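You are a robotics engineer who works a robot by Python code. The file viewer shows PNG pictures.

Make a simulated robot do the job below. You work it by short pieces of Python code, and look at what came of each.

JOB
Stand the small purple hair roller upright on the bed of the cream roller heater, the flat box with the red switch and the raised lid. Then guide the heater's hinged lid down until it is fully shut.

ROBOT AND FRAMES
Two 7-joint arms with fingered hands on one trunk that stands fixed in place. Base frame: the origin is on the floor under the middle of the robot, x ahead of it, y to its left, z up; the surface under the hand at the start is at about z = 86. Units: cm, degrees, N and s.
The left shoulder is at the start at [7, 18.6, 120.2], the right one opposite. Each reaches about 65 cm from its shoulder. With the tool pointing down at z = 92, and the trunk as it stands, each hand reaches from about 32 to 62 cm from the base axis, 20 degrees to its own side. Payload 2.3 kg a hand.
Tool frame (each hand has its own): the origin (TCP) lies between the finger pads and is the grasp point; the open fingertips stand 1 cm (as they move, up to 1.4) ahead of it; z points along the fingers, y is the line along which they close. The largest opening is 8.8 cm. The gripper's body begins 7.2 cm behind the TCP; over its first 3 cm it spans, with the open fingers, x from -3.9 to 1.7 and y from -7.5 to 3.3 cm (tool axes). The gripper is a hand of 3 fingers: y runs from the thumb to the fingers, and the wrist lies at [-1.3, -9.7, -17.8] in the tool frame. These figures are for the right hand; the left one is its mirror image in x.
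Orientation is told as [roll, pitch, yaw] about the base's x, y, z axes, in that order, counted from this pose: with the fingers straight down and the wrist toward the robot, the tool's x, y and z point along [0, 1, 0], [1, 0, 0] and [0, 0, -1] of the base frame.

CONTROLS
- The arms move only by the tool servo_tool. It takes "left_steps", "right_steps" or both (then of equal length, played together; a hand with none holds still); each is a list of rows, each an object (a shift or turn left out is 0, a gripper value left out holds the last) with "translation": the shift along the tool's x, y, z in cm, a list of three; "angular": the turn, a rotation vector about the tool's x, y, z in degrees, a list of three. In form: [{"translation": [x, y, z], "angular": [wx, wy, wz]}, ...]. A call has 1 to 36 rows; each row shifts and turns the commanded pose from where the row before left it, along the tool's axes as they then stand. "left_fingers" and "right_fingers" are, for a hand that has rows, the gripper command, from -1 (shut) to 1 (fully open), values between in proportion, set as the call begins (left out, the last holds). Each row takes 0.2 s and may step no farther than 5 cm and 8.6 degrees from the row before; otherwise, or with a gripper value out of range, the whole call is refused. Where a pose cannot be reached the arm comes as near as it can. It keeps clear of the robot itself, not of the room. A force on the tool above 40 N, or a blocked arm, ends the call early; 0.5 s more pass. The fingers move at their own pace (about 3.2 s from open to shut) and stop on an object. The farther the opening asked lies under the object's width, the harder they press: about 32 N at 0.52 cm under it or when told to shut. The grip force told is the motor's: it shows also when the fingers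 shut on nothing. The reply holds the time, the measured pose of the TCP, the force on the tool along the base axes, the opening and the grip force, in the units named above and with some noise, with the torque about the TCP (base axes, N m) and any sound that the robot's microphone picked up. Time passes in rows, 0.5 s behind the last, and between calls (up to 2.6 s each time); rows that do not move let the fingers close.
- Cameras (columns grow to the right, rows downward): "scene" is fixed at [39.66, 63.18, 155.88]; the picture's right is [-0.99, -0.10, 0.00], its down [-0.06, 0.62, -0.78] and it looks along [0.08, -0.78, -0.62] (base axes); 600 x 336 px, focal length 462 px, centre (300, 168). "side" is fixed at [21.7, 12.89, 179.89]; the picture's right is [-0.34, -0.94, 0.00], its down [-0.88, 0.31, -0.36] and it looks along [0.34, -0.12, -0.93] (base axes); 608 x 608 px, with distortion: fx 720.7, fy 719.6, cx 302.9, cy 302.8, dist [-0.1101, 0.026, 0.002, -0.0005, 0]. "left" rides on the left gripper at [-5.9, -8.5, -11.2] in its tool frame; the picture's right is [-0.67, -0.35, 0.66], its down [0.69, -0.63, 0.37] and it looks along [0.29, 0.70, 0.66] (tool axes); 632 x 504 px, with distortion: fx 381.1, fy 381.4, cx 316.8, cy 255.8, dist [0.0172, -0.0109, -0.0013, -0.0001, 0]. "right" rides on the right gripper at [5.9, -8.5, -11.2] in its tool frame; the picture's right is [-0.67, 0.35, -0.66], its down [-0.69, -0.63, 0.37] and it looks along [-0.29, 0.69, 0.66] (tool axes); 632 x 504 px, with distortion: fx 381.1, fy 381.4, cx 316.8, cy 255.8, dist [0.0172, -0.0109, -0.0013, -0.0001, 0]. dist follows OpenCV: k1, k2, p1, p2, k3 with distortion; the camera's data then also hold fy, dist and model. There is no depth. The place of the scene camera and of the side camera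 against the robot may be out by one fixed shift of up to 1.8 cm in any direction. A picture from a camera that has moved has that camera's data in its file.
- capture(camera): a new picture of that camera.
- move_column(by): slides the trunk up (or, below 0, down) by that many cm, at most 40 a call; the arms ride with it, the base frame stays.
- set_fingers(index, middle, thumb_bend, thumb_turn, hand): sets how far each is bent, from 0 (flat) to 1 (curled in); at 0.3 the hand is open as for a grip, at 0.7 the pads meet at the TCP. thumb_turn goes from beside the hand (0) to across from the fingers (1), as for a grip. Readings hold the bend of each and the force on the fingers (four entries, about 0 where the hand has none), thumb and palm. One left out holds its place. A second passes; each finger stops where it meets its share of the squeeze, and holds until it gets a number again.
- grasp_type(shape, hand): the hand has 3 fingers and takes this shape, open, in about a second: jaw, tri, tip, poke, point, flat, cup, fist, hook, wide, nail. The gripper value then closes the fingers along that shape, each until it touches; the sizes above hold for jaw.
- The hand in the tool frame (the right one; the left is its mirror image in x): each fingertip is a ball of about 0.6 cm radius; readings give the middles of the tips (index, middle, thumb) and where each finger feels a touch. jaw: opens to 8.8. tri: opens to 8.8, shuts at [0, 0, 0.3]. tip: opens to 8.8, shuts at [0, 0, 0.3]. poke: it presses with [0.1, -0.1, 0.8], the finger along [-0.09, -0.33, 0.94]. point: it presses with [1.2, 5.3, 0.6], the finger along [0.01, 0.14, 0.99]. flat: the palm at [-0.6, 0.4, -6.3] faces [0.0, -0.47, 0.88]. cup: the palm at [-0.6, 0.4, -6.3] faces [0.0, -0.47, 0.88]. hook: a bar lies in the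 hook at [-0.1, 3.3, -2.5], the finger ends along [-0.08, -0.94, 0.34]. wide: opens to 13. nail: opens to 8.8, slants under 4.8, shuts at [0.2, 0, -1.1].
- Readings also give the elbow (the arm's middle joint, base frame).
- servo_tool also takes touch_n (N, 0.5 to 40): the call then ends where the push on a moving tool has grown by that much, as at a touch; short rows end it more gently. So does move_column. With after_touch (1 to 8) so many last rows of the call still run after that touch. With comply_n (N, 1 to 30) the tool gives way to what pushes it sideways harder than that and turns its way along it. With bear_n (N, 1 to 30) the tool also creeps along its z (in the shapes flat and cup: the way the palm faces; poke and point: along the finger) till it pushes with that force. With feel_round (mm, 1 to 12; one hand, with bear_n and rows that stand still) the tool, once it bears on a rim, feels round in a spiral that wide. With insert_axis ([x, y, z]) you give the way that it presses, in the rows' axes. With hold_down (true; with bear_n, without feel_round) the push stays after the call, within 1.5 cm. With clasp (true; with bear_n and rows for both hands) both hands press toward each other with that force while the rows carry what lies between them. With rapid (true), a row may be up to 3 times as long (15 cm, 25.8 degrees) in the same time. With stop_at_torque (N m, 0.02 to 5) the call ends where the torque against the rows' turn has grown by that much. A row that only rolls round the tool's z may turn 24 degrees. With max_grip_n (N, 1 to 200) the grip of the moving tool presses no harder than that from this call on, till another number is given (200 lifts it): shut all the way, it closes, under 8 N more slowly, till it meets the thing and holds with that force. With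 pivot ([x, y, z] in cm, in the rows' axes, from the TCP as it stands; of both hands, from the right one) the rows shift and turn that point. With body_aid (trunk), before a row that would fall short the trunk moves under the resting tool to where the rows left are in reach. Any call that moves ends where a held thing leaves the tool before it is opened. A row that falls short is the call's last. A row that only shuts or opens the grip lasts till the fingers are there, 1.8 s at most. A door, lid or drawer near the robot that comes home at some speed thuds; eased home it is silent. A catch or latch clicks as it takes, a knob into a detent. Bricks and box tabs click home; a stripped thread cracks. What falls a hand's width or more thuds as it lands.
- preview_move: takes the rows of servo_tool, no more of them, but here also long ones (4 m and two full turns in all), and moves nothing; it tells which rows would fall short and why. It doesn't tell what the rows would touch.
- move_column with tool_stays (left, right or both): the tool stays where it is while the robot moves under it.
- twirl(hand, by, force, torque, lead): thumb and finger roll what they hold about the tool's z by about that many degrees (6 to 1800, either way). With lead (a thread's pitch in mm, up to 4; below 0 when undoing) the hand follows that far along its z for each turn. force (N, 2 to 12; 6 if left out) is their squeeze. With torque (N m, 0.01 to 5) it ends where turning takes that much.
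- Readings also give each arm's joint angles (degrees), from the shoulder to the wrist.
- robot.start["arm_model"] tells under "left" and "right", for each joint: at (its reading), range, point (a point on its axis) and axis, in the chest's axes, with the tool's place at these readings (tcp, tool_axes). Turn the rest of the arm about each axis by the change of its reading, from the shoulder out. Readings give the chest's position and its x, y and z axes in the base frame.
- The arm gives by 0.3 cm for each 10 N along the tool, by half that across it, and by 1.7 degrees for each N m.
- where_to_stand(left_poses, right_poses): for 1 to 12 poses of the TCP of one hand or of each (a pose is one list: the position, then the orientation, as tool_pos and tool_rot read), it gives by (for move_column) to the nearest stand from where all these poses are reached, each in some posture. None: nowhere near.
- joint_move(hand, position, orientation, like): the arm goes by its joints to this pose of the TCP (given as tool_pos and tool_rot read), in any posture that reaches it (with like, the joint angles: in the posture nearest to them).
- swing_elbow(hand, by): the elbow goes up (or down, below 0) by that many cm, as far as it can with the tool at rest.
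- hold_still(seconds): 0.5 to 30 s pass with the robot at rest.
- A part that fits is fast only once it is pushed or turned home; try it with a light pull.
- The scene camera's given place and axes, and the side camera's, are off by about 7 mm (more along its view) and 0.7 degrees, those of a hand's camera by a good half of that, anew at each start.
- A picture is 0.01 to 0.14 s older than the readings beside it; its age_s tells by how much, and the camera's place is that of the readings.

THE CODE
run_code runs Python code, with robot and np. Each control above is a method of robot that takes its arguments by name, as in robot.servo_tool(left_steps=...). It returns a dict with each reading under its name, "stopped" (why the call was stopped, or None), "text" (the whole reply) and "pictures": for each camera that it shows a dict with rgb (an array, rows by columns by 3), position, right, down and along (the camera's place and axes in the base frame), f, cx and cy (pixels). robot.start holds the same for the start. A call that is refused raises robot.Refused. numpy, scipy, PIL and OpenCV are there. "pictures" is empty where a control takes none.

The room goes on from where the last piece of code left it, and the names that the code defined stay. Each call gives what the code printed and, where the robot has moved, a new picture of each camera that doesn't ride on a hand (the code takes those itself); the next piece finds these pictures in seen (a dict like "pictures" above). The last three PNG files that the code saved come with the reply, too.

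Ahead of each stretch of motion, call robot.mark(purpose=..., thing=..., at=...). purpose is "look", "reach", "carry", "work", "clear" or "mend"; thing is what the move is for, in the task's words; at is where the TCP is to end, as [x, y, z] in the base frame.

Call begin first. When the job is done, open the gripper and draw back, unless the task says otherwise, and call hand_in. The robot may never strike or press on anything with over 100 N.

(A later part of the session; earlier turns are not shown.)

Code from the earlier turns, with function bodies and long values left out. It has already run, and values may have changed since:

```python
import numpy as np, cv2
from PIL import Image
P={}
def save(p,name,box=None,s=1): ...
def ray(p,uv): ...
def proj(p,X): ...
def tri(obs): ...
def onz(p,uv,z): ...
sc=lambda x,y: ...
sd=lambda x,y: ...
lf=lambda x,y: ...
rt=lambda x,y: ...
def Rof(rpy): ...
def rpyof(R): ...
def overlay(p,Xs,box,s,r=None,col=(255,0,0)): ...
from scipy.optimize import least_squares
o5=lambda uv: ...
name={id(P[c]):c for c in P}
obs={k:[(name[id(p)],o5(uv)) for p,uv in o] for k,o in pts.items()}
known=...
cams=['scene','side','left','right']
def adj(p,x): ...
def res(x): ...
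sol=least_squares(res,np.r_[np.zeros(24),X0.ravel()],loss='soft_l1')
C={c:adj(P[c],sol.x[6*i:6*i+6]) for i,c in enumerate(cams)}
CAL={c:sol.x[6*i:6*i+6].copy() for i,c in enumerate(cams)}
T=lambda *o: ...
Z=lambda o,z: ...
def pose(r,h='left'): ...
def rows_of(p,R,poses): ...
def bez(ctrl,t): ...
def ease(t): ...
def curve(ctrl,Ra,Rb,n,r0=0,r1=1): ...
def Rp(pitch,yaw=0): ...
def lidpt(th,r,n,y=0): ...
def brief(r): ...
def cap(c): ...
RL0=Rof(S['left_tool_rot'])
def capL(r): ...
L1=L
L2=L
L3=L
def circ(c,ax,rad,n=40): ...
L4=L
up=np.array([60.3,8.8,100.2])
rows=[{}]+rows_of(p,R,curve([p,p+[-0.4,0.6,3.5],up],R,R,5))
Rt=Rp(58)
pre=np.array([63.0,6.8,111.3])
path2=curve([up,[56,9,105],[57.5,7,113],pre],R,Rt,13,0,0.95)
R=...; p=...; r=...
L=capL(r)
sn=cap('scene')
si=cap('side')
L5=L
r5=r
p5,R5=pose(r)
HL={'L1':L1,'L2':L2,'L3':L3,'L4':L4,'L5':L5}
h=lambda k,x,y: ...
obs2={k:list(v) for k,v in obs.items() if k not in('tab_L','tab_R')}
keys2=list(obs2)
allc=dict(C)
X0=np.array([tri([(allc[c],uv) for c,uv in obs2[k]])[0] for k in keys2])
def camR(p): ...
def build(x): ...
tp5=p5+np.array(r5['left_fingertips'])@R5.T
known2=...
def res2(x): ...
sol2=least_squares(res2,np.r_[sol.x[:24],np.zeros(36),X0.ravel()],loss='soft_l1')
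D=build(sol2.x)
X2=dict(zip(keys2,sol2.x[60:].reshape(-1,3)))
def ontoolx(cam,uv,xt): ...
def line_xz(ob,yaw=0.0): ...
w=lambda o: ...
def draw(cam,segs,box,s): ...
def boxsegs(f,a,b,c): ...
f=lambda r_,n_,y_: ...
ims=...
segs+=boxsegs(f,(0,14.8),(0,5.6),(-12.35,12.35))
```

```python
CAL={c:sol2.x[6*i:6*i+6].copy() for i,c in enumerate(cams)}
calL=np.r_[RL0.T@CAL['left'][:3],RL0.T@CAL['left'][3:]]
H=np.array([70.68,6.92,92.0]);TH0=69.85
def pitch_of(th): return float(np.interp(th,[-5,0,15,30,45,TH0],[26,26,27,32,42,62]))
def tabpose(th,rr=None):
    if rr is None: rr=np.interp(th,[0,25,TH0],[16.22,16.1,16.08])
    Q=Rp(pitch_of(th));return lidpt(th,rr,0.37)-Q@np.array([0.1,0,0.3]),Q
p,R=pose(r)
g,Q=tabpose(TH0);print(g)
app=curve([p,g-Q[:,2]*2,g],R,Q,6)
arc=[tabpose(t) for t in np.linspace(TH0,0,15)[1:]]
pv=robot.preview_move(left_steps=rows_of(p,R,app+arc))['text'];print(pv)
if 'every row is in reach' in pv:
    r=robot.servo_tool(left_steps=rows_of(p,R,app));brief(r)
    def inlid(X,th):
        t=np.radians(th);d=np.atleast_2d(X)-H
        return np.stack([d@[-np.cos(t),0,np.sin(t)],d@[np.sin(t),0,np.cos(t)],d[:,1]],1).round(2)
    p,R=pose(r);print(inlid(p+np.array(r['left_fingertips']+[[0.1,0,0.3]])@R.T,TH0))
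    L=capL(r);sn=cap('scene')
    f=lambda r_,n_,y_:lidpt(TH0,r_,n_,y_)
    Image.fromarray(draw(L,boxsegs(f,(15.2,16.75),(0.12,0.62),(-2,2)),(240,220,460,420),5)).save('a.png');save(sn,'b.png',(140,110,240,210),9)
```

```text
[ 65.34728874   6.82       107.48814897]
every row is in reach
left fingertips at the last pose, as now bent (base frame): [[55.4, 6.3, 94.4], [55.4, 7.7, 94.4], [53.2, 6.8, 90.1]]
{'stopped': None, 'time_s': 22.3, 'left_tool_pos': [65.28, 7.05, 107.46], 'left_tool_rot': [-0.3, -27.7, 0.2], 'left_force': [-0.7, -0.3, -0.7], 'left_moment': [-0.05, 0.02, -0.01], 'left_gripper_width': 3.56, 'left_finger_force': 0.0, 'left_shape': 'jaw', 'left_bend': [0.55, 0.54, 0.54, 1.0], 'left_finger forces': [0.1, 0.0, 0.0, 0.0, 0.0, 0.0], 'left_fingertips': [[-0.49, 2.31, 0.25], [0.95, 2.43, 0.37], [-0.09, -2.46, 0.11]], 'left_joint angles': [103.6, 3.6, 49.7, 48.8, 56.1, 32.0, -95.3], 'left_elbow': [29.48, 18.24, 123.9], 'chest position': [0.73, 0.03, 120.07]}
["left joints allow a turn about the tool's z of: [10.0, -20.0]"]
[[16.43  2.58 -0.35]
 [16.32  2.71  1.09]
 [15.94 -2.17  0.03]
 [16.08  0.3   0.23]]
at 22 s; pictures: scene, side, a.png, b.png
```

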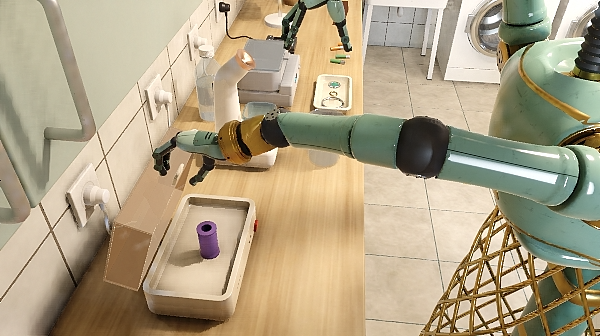

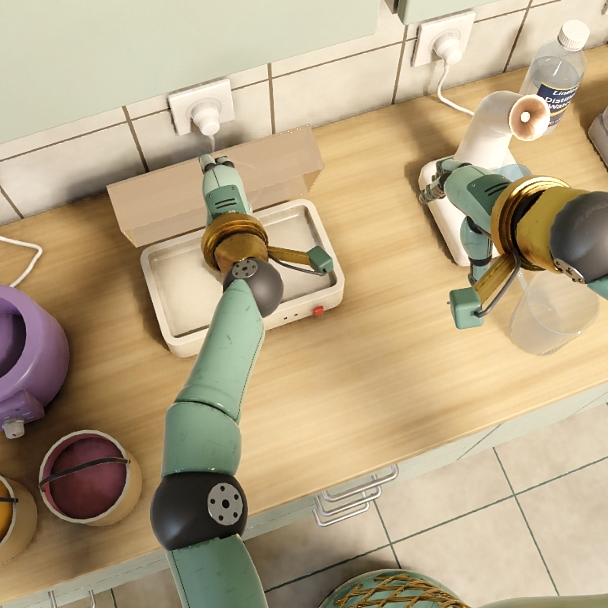

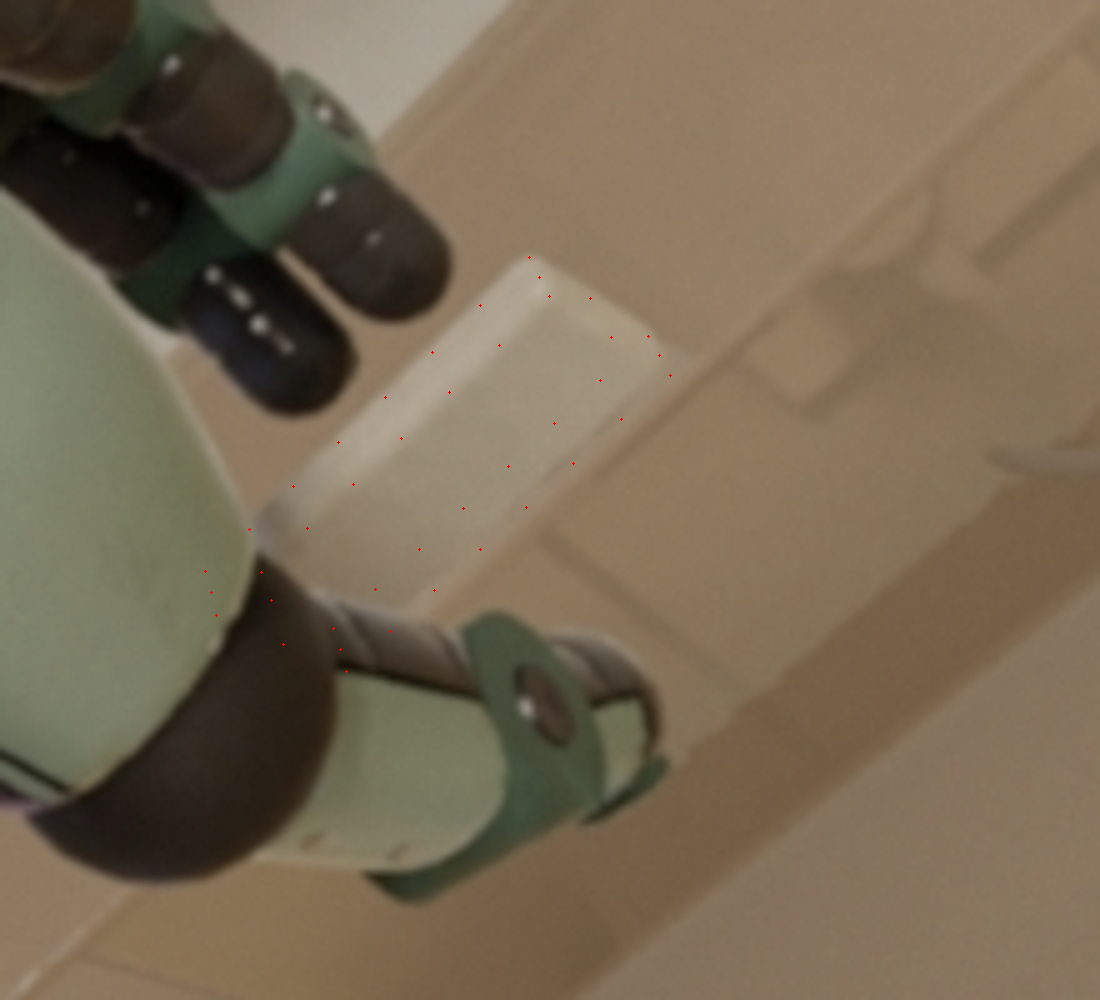

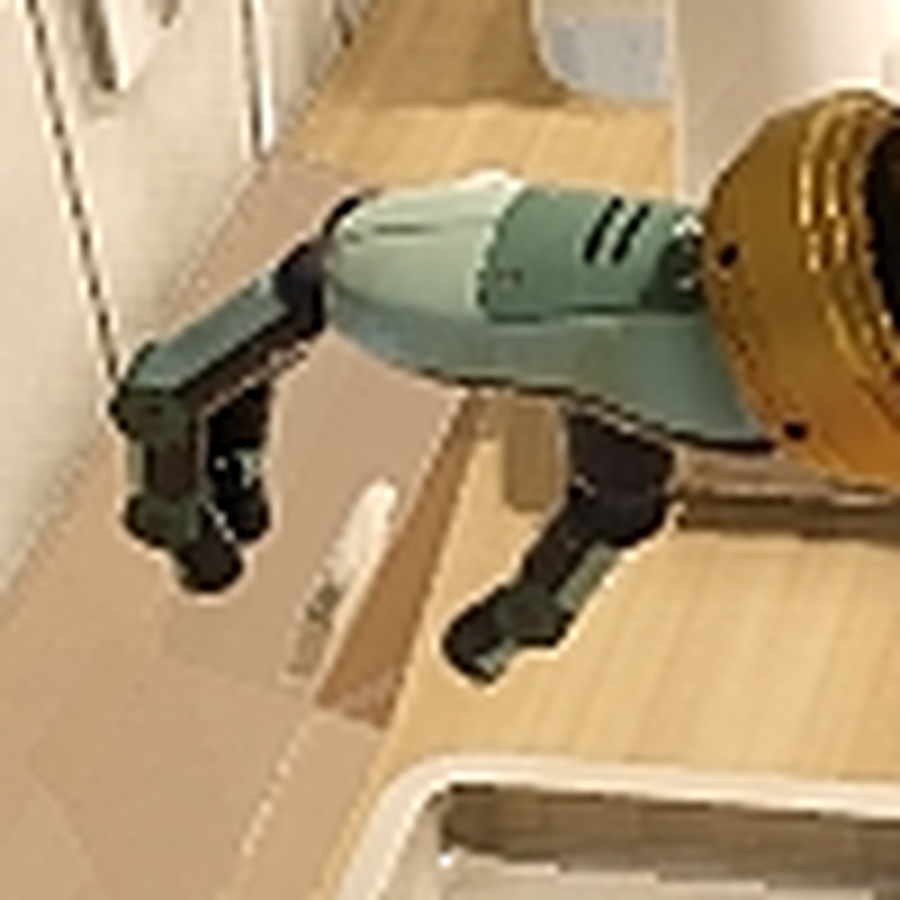

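```python
r=robot.servo_tool(left_steps=[{}],left_fingers=-1,max_grip_n=6);brief(r)
def look(r,th):
    global L,sn,si
    p,R=pose(r);print('tips in lid',inlid(p+np.array(r['left_fingertips']+[[0.1,0,0.3]])@R.T,th))
    L=capL(r);sn=cap('scene');si=cap('side')
    f=lambda r_,n_,y_:lidpt(th,r_,n_,y_)
    sg=boxsegs(f,(15.2,16.75),(0.12,0.62),(-2,2))+boxsegs(f,(0.38,15.2),(0,5.55),(-12.35,12.35))
    Image.fromarray(draw(L,sg,(200,180,520,460),4)).save('a.png')
    Image.fromarray(draw(sn,sg,(95,120,330,330),5)).save('b.png')
look(r,TH0)
```

```text
{'stopped': None, 'time_s': 24.4, 'left_tool_pos': [65.21, 7.0, 107.45], 'left_tool_rot': [-0.2, -27.7, 0.2], 'left_force': [-0.8, -0.1, -0.8], 'left_mean force': [0.27, 0.02, 0.35], 'left_moment': [0.02, 0.0, 0.0], 'left_gripper_width': 0.13, 'left_finger_force': 5.6, 'left_shape': 'jaw', 'left_bend': [0.7, 0.7, 0.68, 1.0], 'left_finger forces': [3.9, 2.6, 0.0, 0.0, 7.0, 0.0], 'left_fingertips': [[-0.46, 0.5, 0.38], [0.89, 0.63, 0.32], [-0.01, -0.98, 0.26]], 'left_touch': [[-0.51, 0.17, 0.26], [0.87, 0.21, 0.3], [-0.03, -0.6, 0.34]], 'left_joint angles': [103.5, 3.6, 49.7, 48.6, 56.4, 32.0, -95.5], 'left_elbow': [29.48, 18.24, 123.9], 'chest position': [0.6, -0.03, 120.15]}
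["left joints allow a turn about the tool's z of: [10.0, -20.0]"]
tips in lid [[16.08  0.73 -0.38]
 [16.15  0.85  0.97]
 [16.   -0.75  0.07]
 [16.09  0.23  0.18]]
at 24 s; pictures: scene, side, a.png, b.png
```

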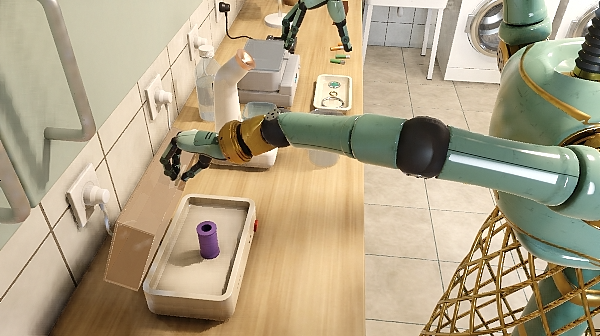

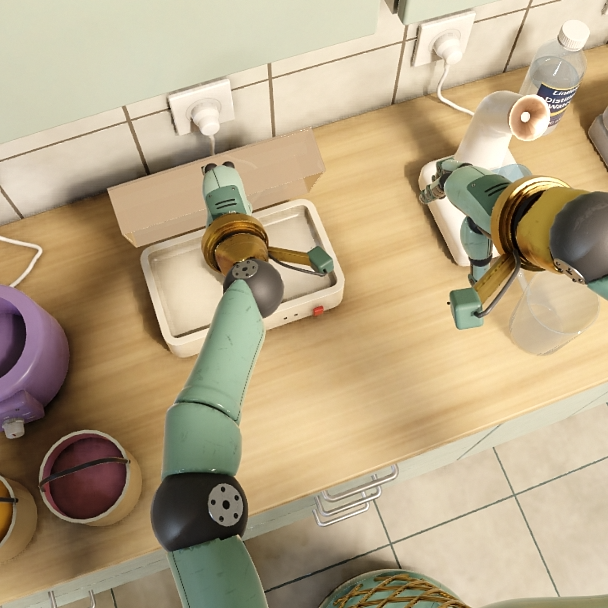

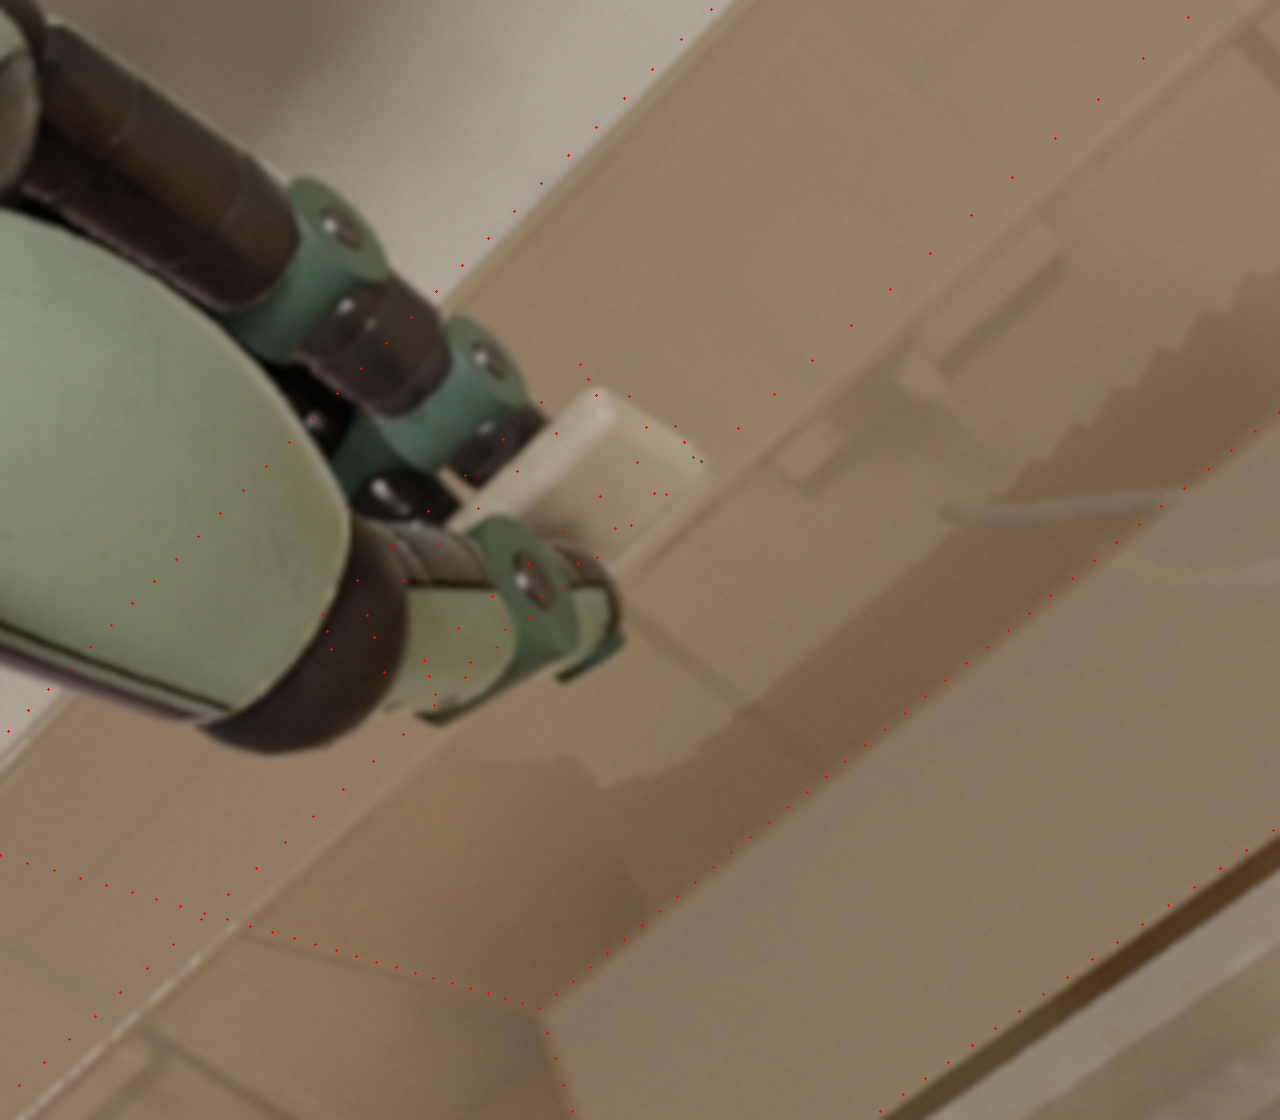

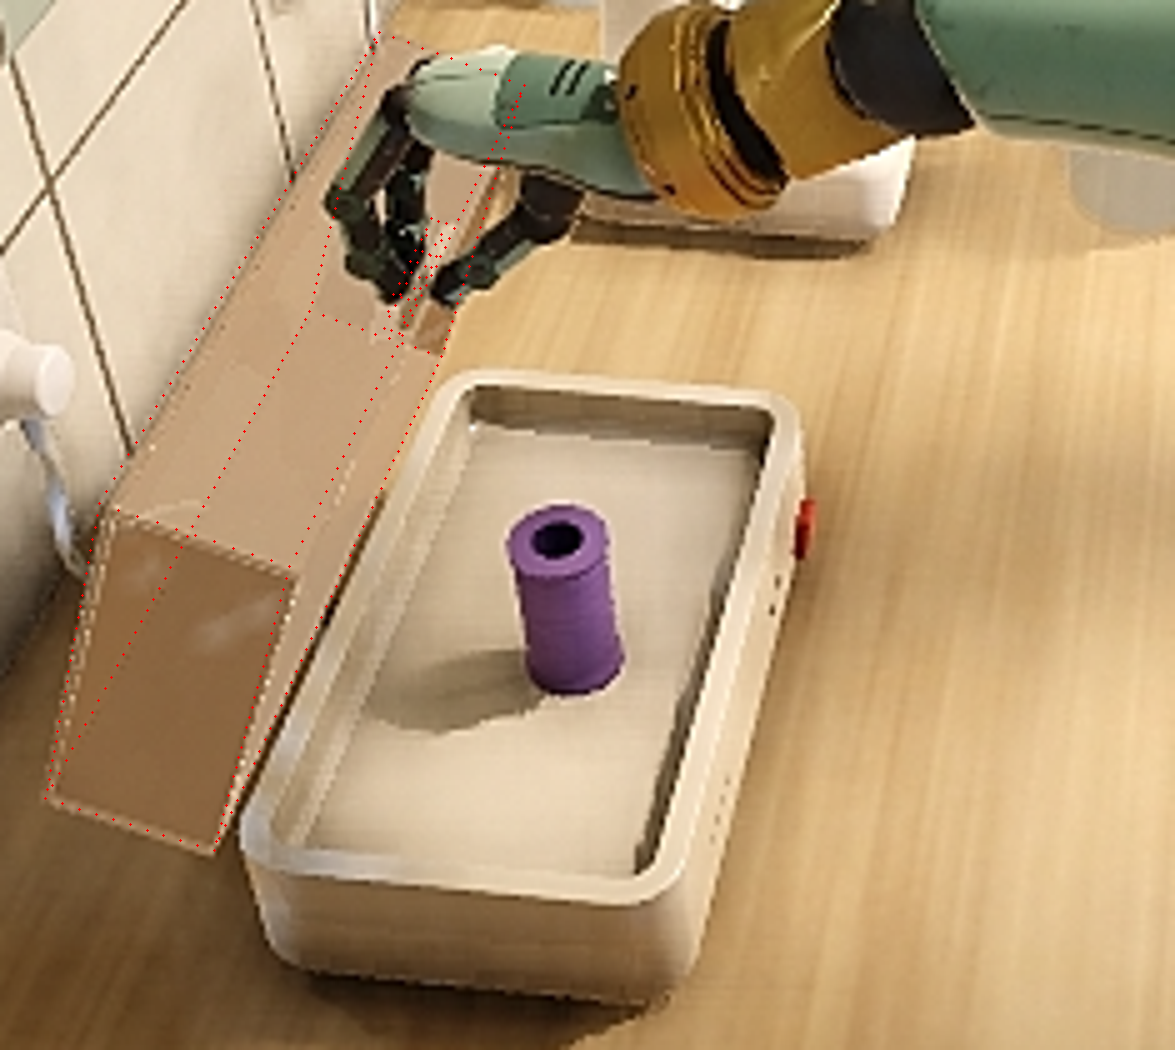

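```python
GP=np.array([0.1,-0.21,0.3])
def tabpose(th,rr=None):
    if rr is None: rr=np.interp(th,[0,25,TH0],[16.2,16.09,16.09])
    Q=Rp(float(np.interp(th,[-5,0,15,30,45,68.7],[26,26,26.5,31,42,62.3])));return lidpt(th,rr,0.37,0.18)-Q@GP,Q
p,R=pose(r)
print(tabpose(68.7)[0],p)
ths=[68.7+(22-68.7)*(0.6*ease(t)+0.4*t) for t in np.linspace(0,1,16)[1:]]
rows=rows_of(p,R,[tabpose(t) for t in ths])
robot.mark(purpose='work',thing="heater's hinged lid",at=tabpose(0)[0].round(1).tolist())
r=robot.servo_tool(left_steps=rows);brief(r)
look(r,22)
```

```text
[ 65.2264935    7.         107.48854972] [ 65.21   7.   107.45]
{'stopped': None, 'time_s': 28.0, 'left_tool_pos': [55.6, 7.11, 98.52], 'left_tool_rot': [-0.3, -61.7, 0.1], 'left_force': [0.5, -1.3, -0.1], 'left_moment': [0.01, -0.03, 0.01], 'left_gripper_width': 0.0, 'left_finger_force': 6.0, 'left_shape': 'jaw', 'left_bend': [0.7, 0.7, 0.69, 1.0], 'left_finger forces': [4.5, 2.7, 0.0, 0.1, 7.1, 0.0], 'left_fingertips': [[-0.46, 0.5, 0.38], [1.01, 0.44, 0.37], [-0.13, -0.98, 0.3]], 'left_touch': [[-0.45, 0.15, 0.41], [0.93, 0.14, 0.33], [-0.13, -0.47, 0.27]], 'left_joint angles': [81.9, 8.7, 40.4, 80.6, -17.8, 88.5, -37.2], 'left_elbow': [29.61, 20.59, 114.91], 'chest position': [0.65, -0.03, 120.13]}
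["left joints allow a turn about the tool's z of: [140.0, -300.0]"]
tips in lid [[15.99  0.85 -0.27]
 [16.    0.79  1.2 ]
 [16.23 -0.61  0.06]
 [16.13  0.36  0.29]]
at 28 s; pictures: scene, side, a.png, b.png
```

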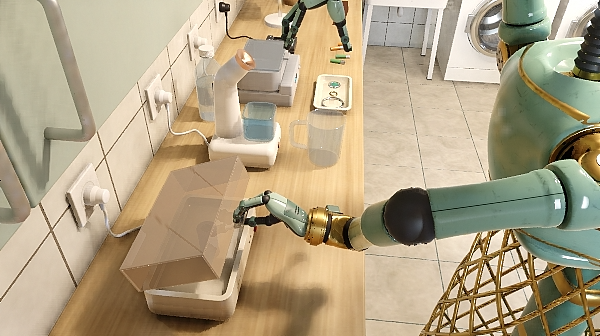

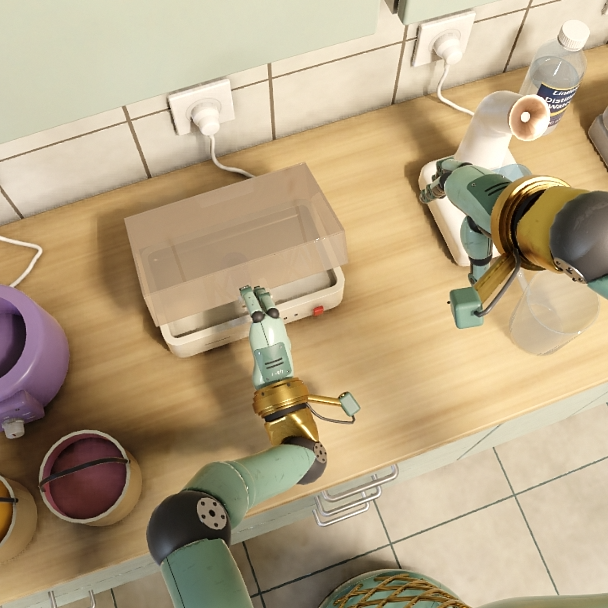

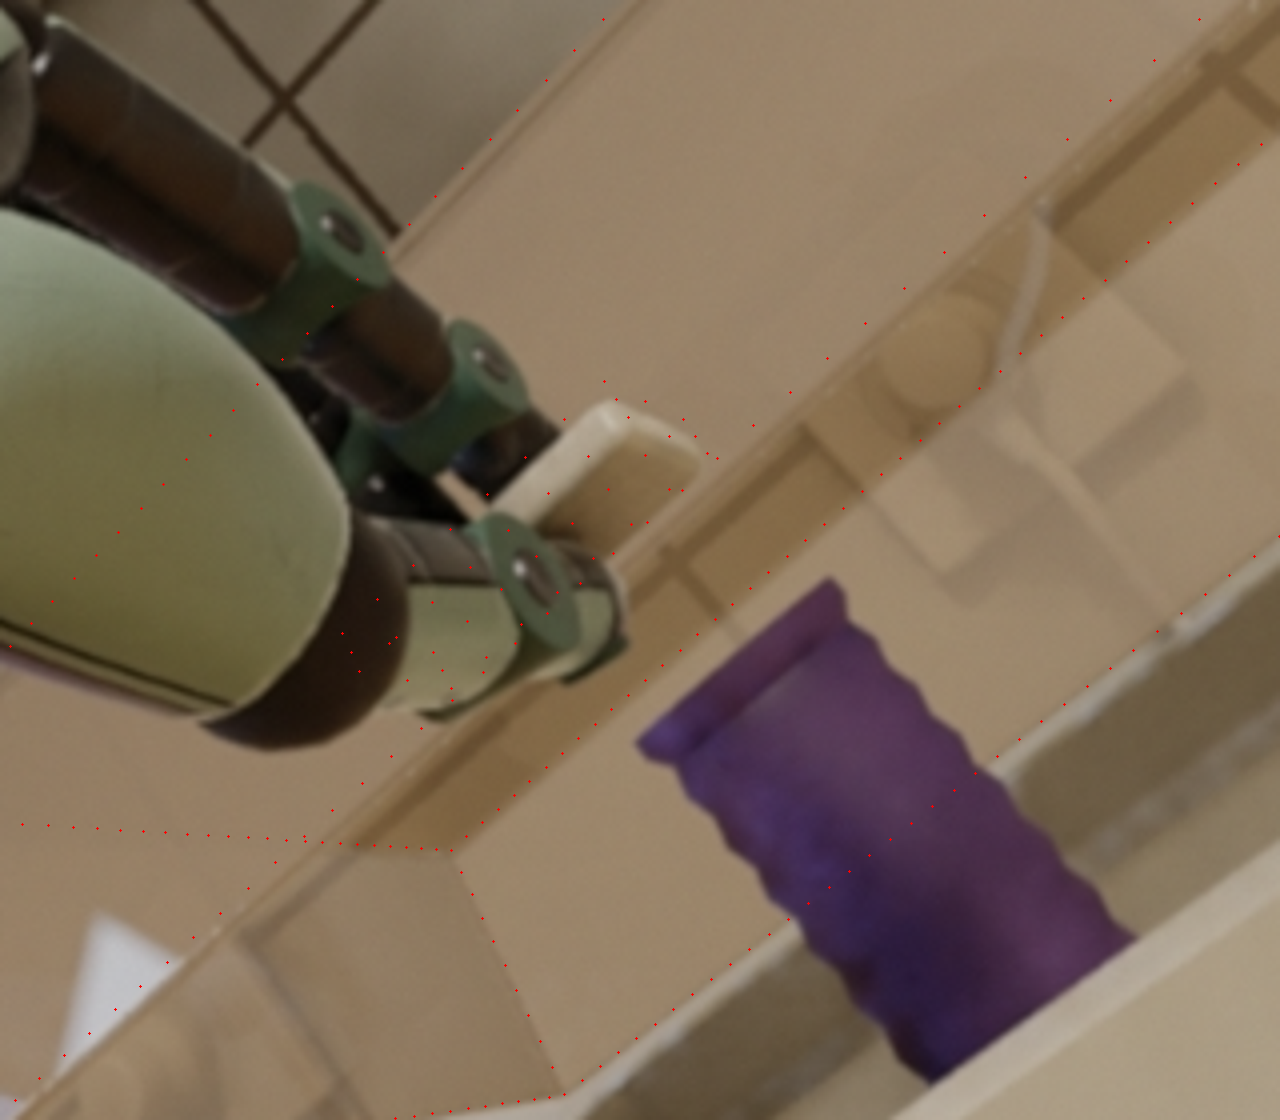

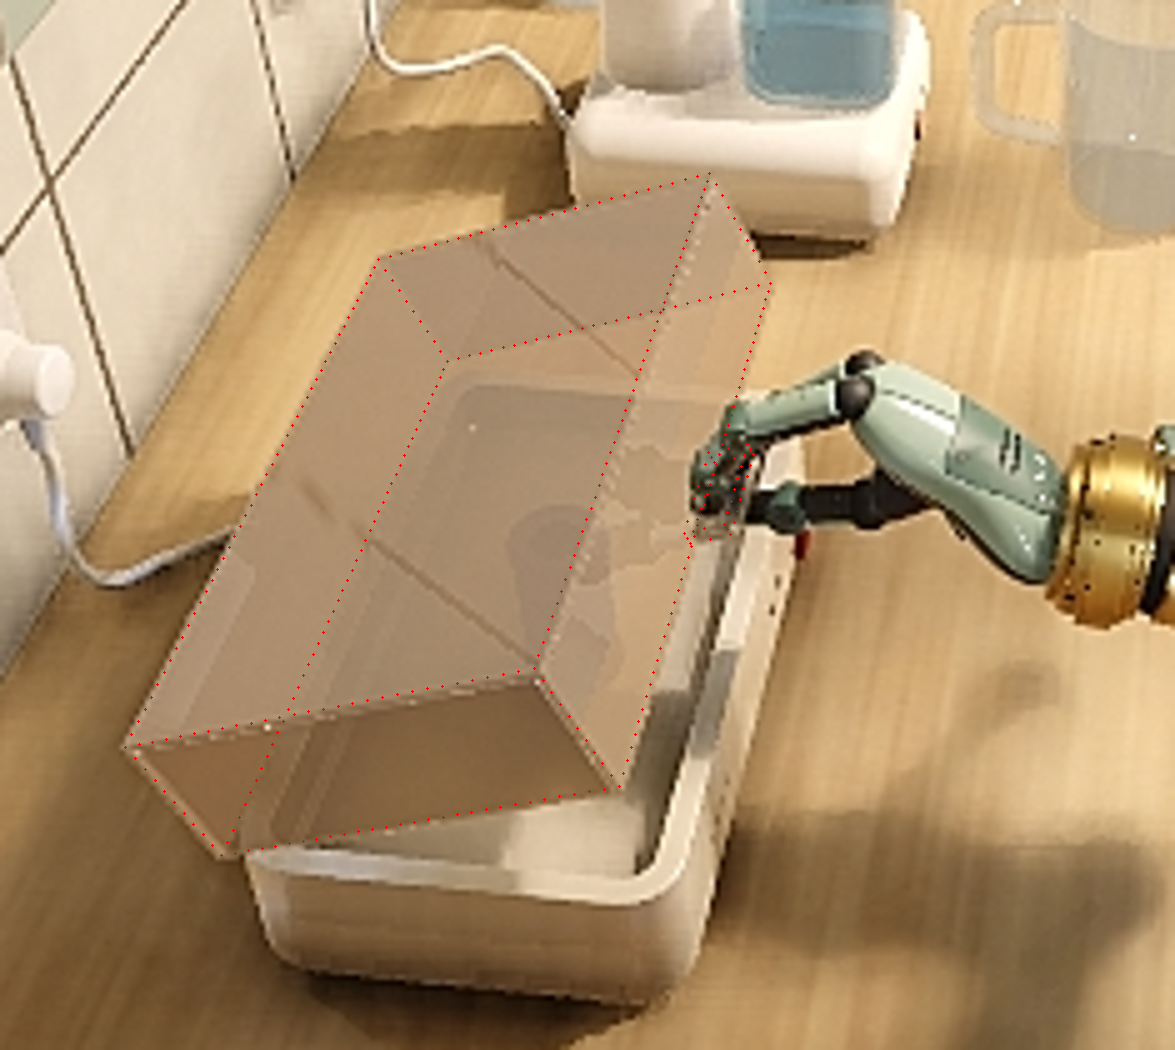

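```python
p,R=pose(r)
GP=np.array([0.1,-0.25,0.33])
ths=[20.7,19,17.3,15.6,13.9,12.2,10.5,8.8,7.2,5.8,4.5,3.4,2.5,1.7,1.0,0.4,-0.2,-0.8]
rows=rows_of(p,R,[tabpose(t) for t in ths])
pv=robot.preview_move(left_steps=rows)['text'];print(pv)
if 'every row is in reach' in pv:
    r=robot.servo_tool(left_steps=rows,touch_n=4);brief(r)
    look(r,0)
    save(L,'c.png',None,2)
```

```text
every row is in reach
left fingertips at the last pose, as now bent (base frame): [[55.1, 6.3, 92.9], [55.0, 7.7, 93.0], [54.4, 6.7, 91.7]]
{'stopped': "stopped in row 18 (left hand): the force on the tool changed by as much as was asked; the commanded pose now lies on the row's line, as far along as the tool got", 'time_s': 32.1, 'left_tool_pos': [54.22, 6.82, 93.01], 'left_tool_rot': [-0.5, -64.5, 0.3], 'left_force': [-1.1, 2.4, 0.5], 'left_moment': [0.0, -0.16, 0.01], 'left_gripper_width': 0.0, 'left_finger_force': 6.2, 'left_shape': 'jaw', 'left_bend': [0.7, 0.7, 0.7, 1.0], 'left_finger forces': [13.9, 3.6, 0.1, 0.0, 10.1, 0.0], 'left_fingertips': [[-0.38, 0.45, 0.29], [1.01, 0.44, 0.37], [0.04, -1.24, 0.35]], 'left_touch': [[-0.39, 0.28, 0.68], [1.05, 0.14, 0.69], [-0.08, -0.9, -0.16]], 'left_joint angles': [67.5, 2.5, 37.1, 61.8, -21.8, 89.2, -30.5], 'left_elbow': [27.43, 18.35, 109.72], 'chest position': [0.49, 0.08, 120.14]}
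["left joints allow a turn about the tool's z of: [160.0, -360.0]", "stopped in row 18 (left hand): the force on the tool changed by as much as was asked; the commanded pose now lies on the row's line, as far along as the tool got"]
tips in lid [[16.01  1.29 -0.48]
 [15.93  1.24  0.91]
 [16.68 -0.26 -0.06]
 [16.19  0.88 -0.  ]]
at 32 s; pictures: scene, side, a.png, b.png, c.png
```

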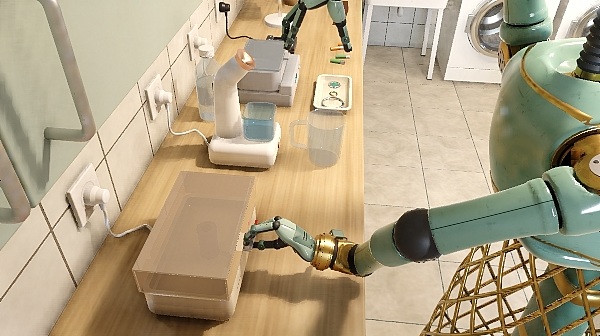

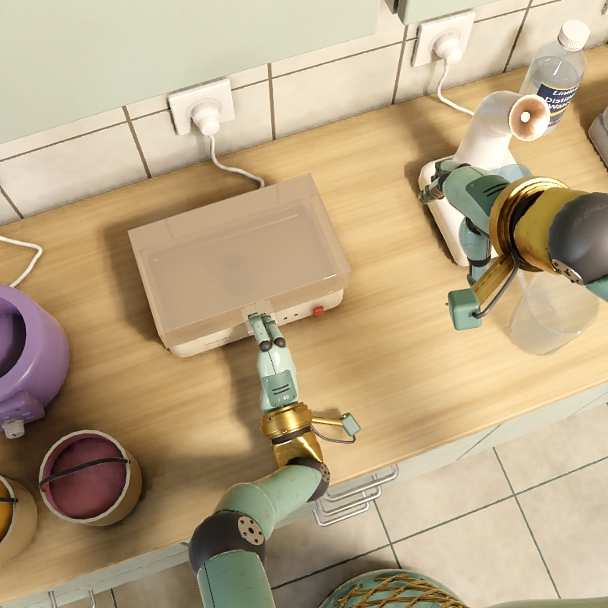

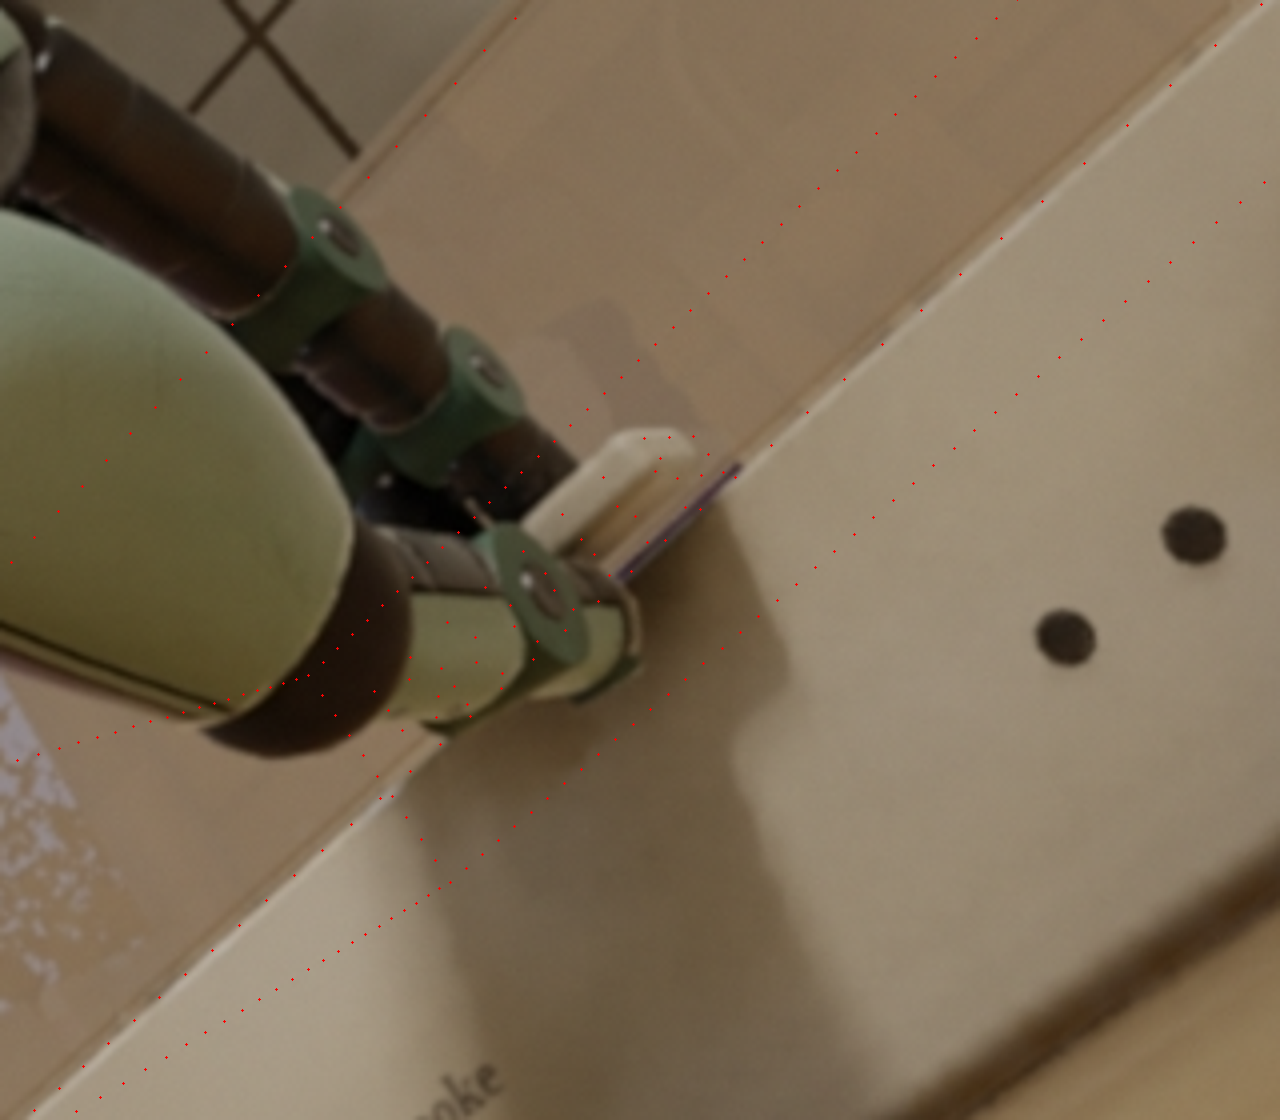

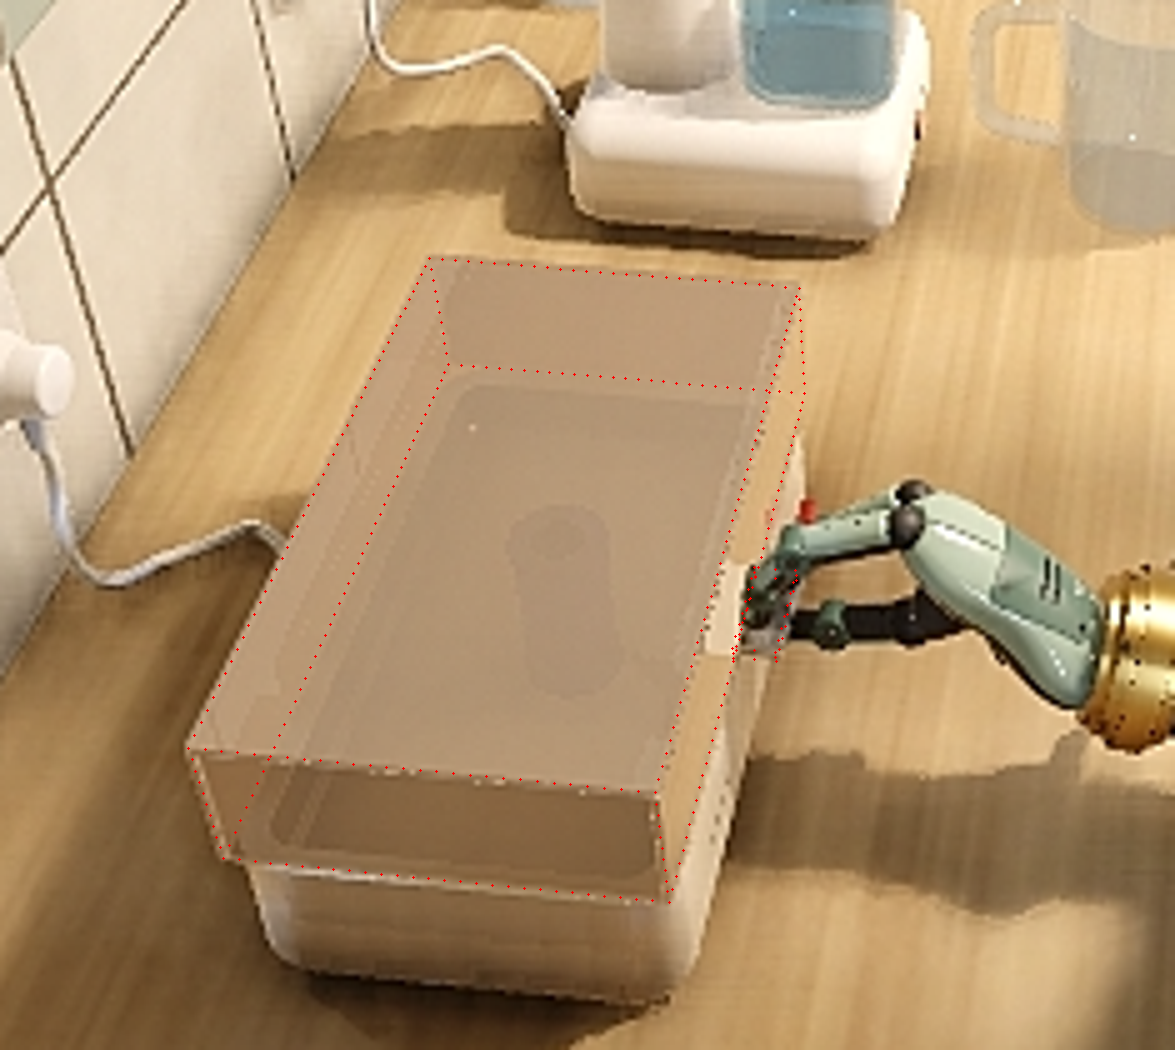

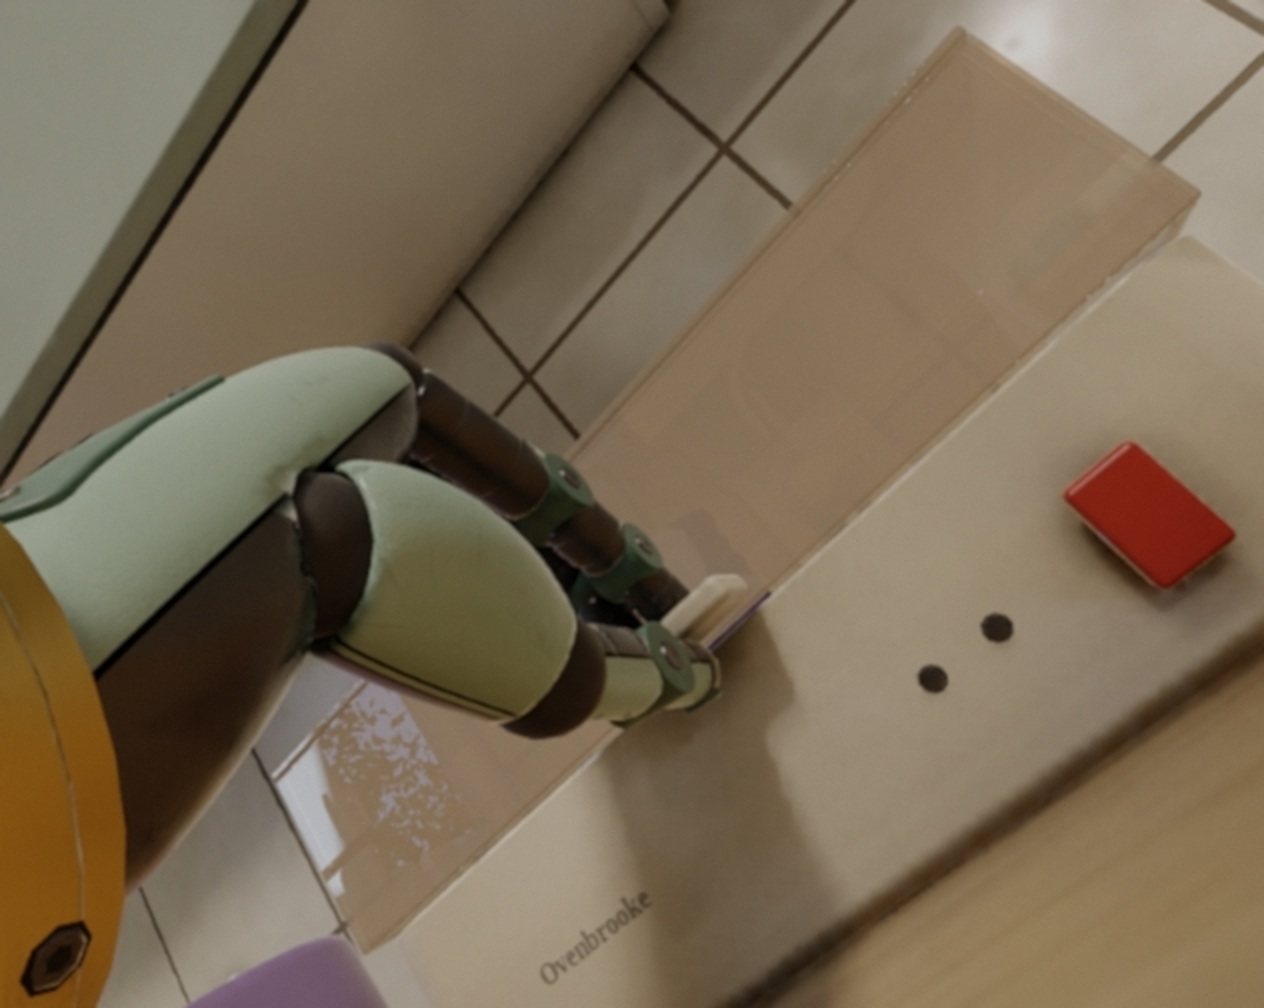

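```python
def avg(c,n=8):
    ps=[robot.capture(camera=c)['pictures'][c] for _ in range(n)]
    q=dict(ps[0]);q['rgb']=np.mean([np.asarray(a['rgb'],float) for a in ps],0);return q
sa=adj(avg('scene'),CAL['scene'])
save(sa,'a.png',(125,260,245,330),11)
save(L,'b.png',(480,60,632,220),7)
save(L,'c.png',(120,370,290,500),7)
for uv in [(1201,193),(962,26),(367,955),(271,779)]:
    o,v=ray(L,o5((uv[0]/2,uv[1]/2)));print((o+v*(55.45-o[0])/v[0]).round(2))
```

```text
[55.45 -5.53 92.19]
[55.45 -5.56 97.72]
[55.45 19.31 92.11]
[55.45 19.51 97.69]
at 32 s; pictures: a.png, b.png, c.png
```

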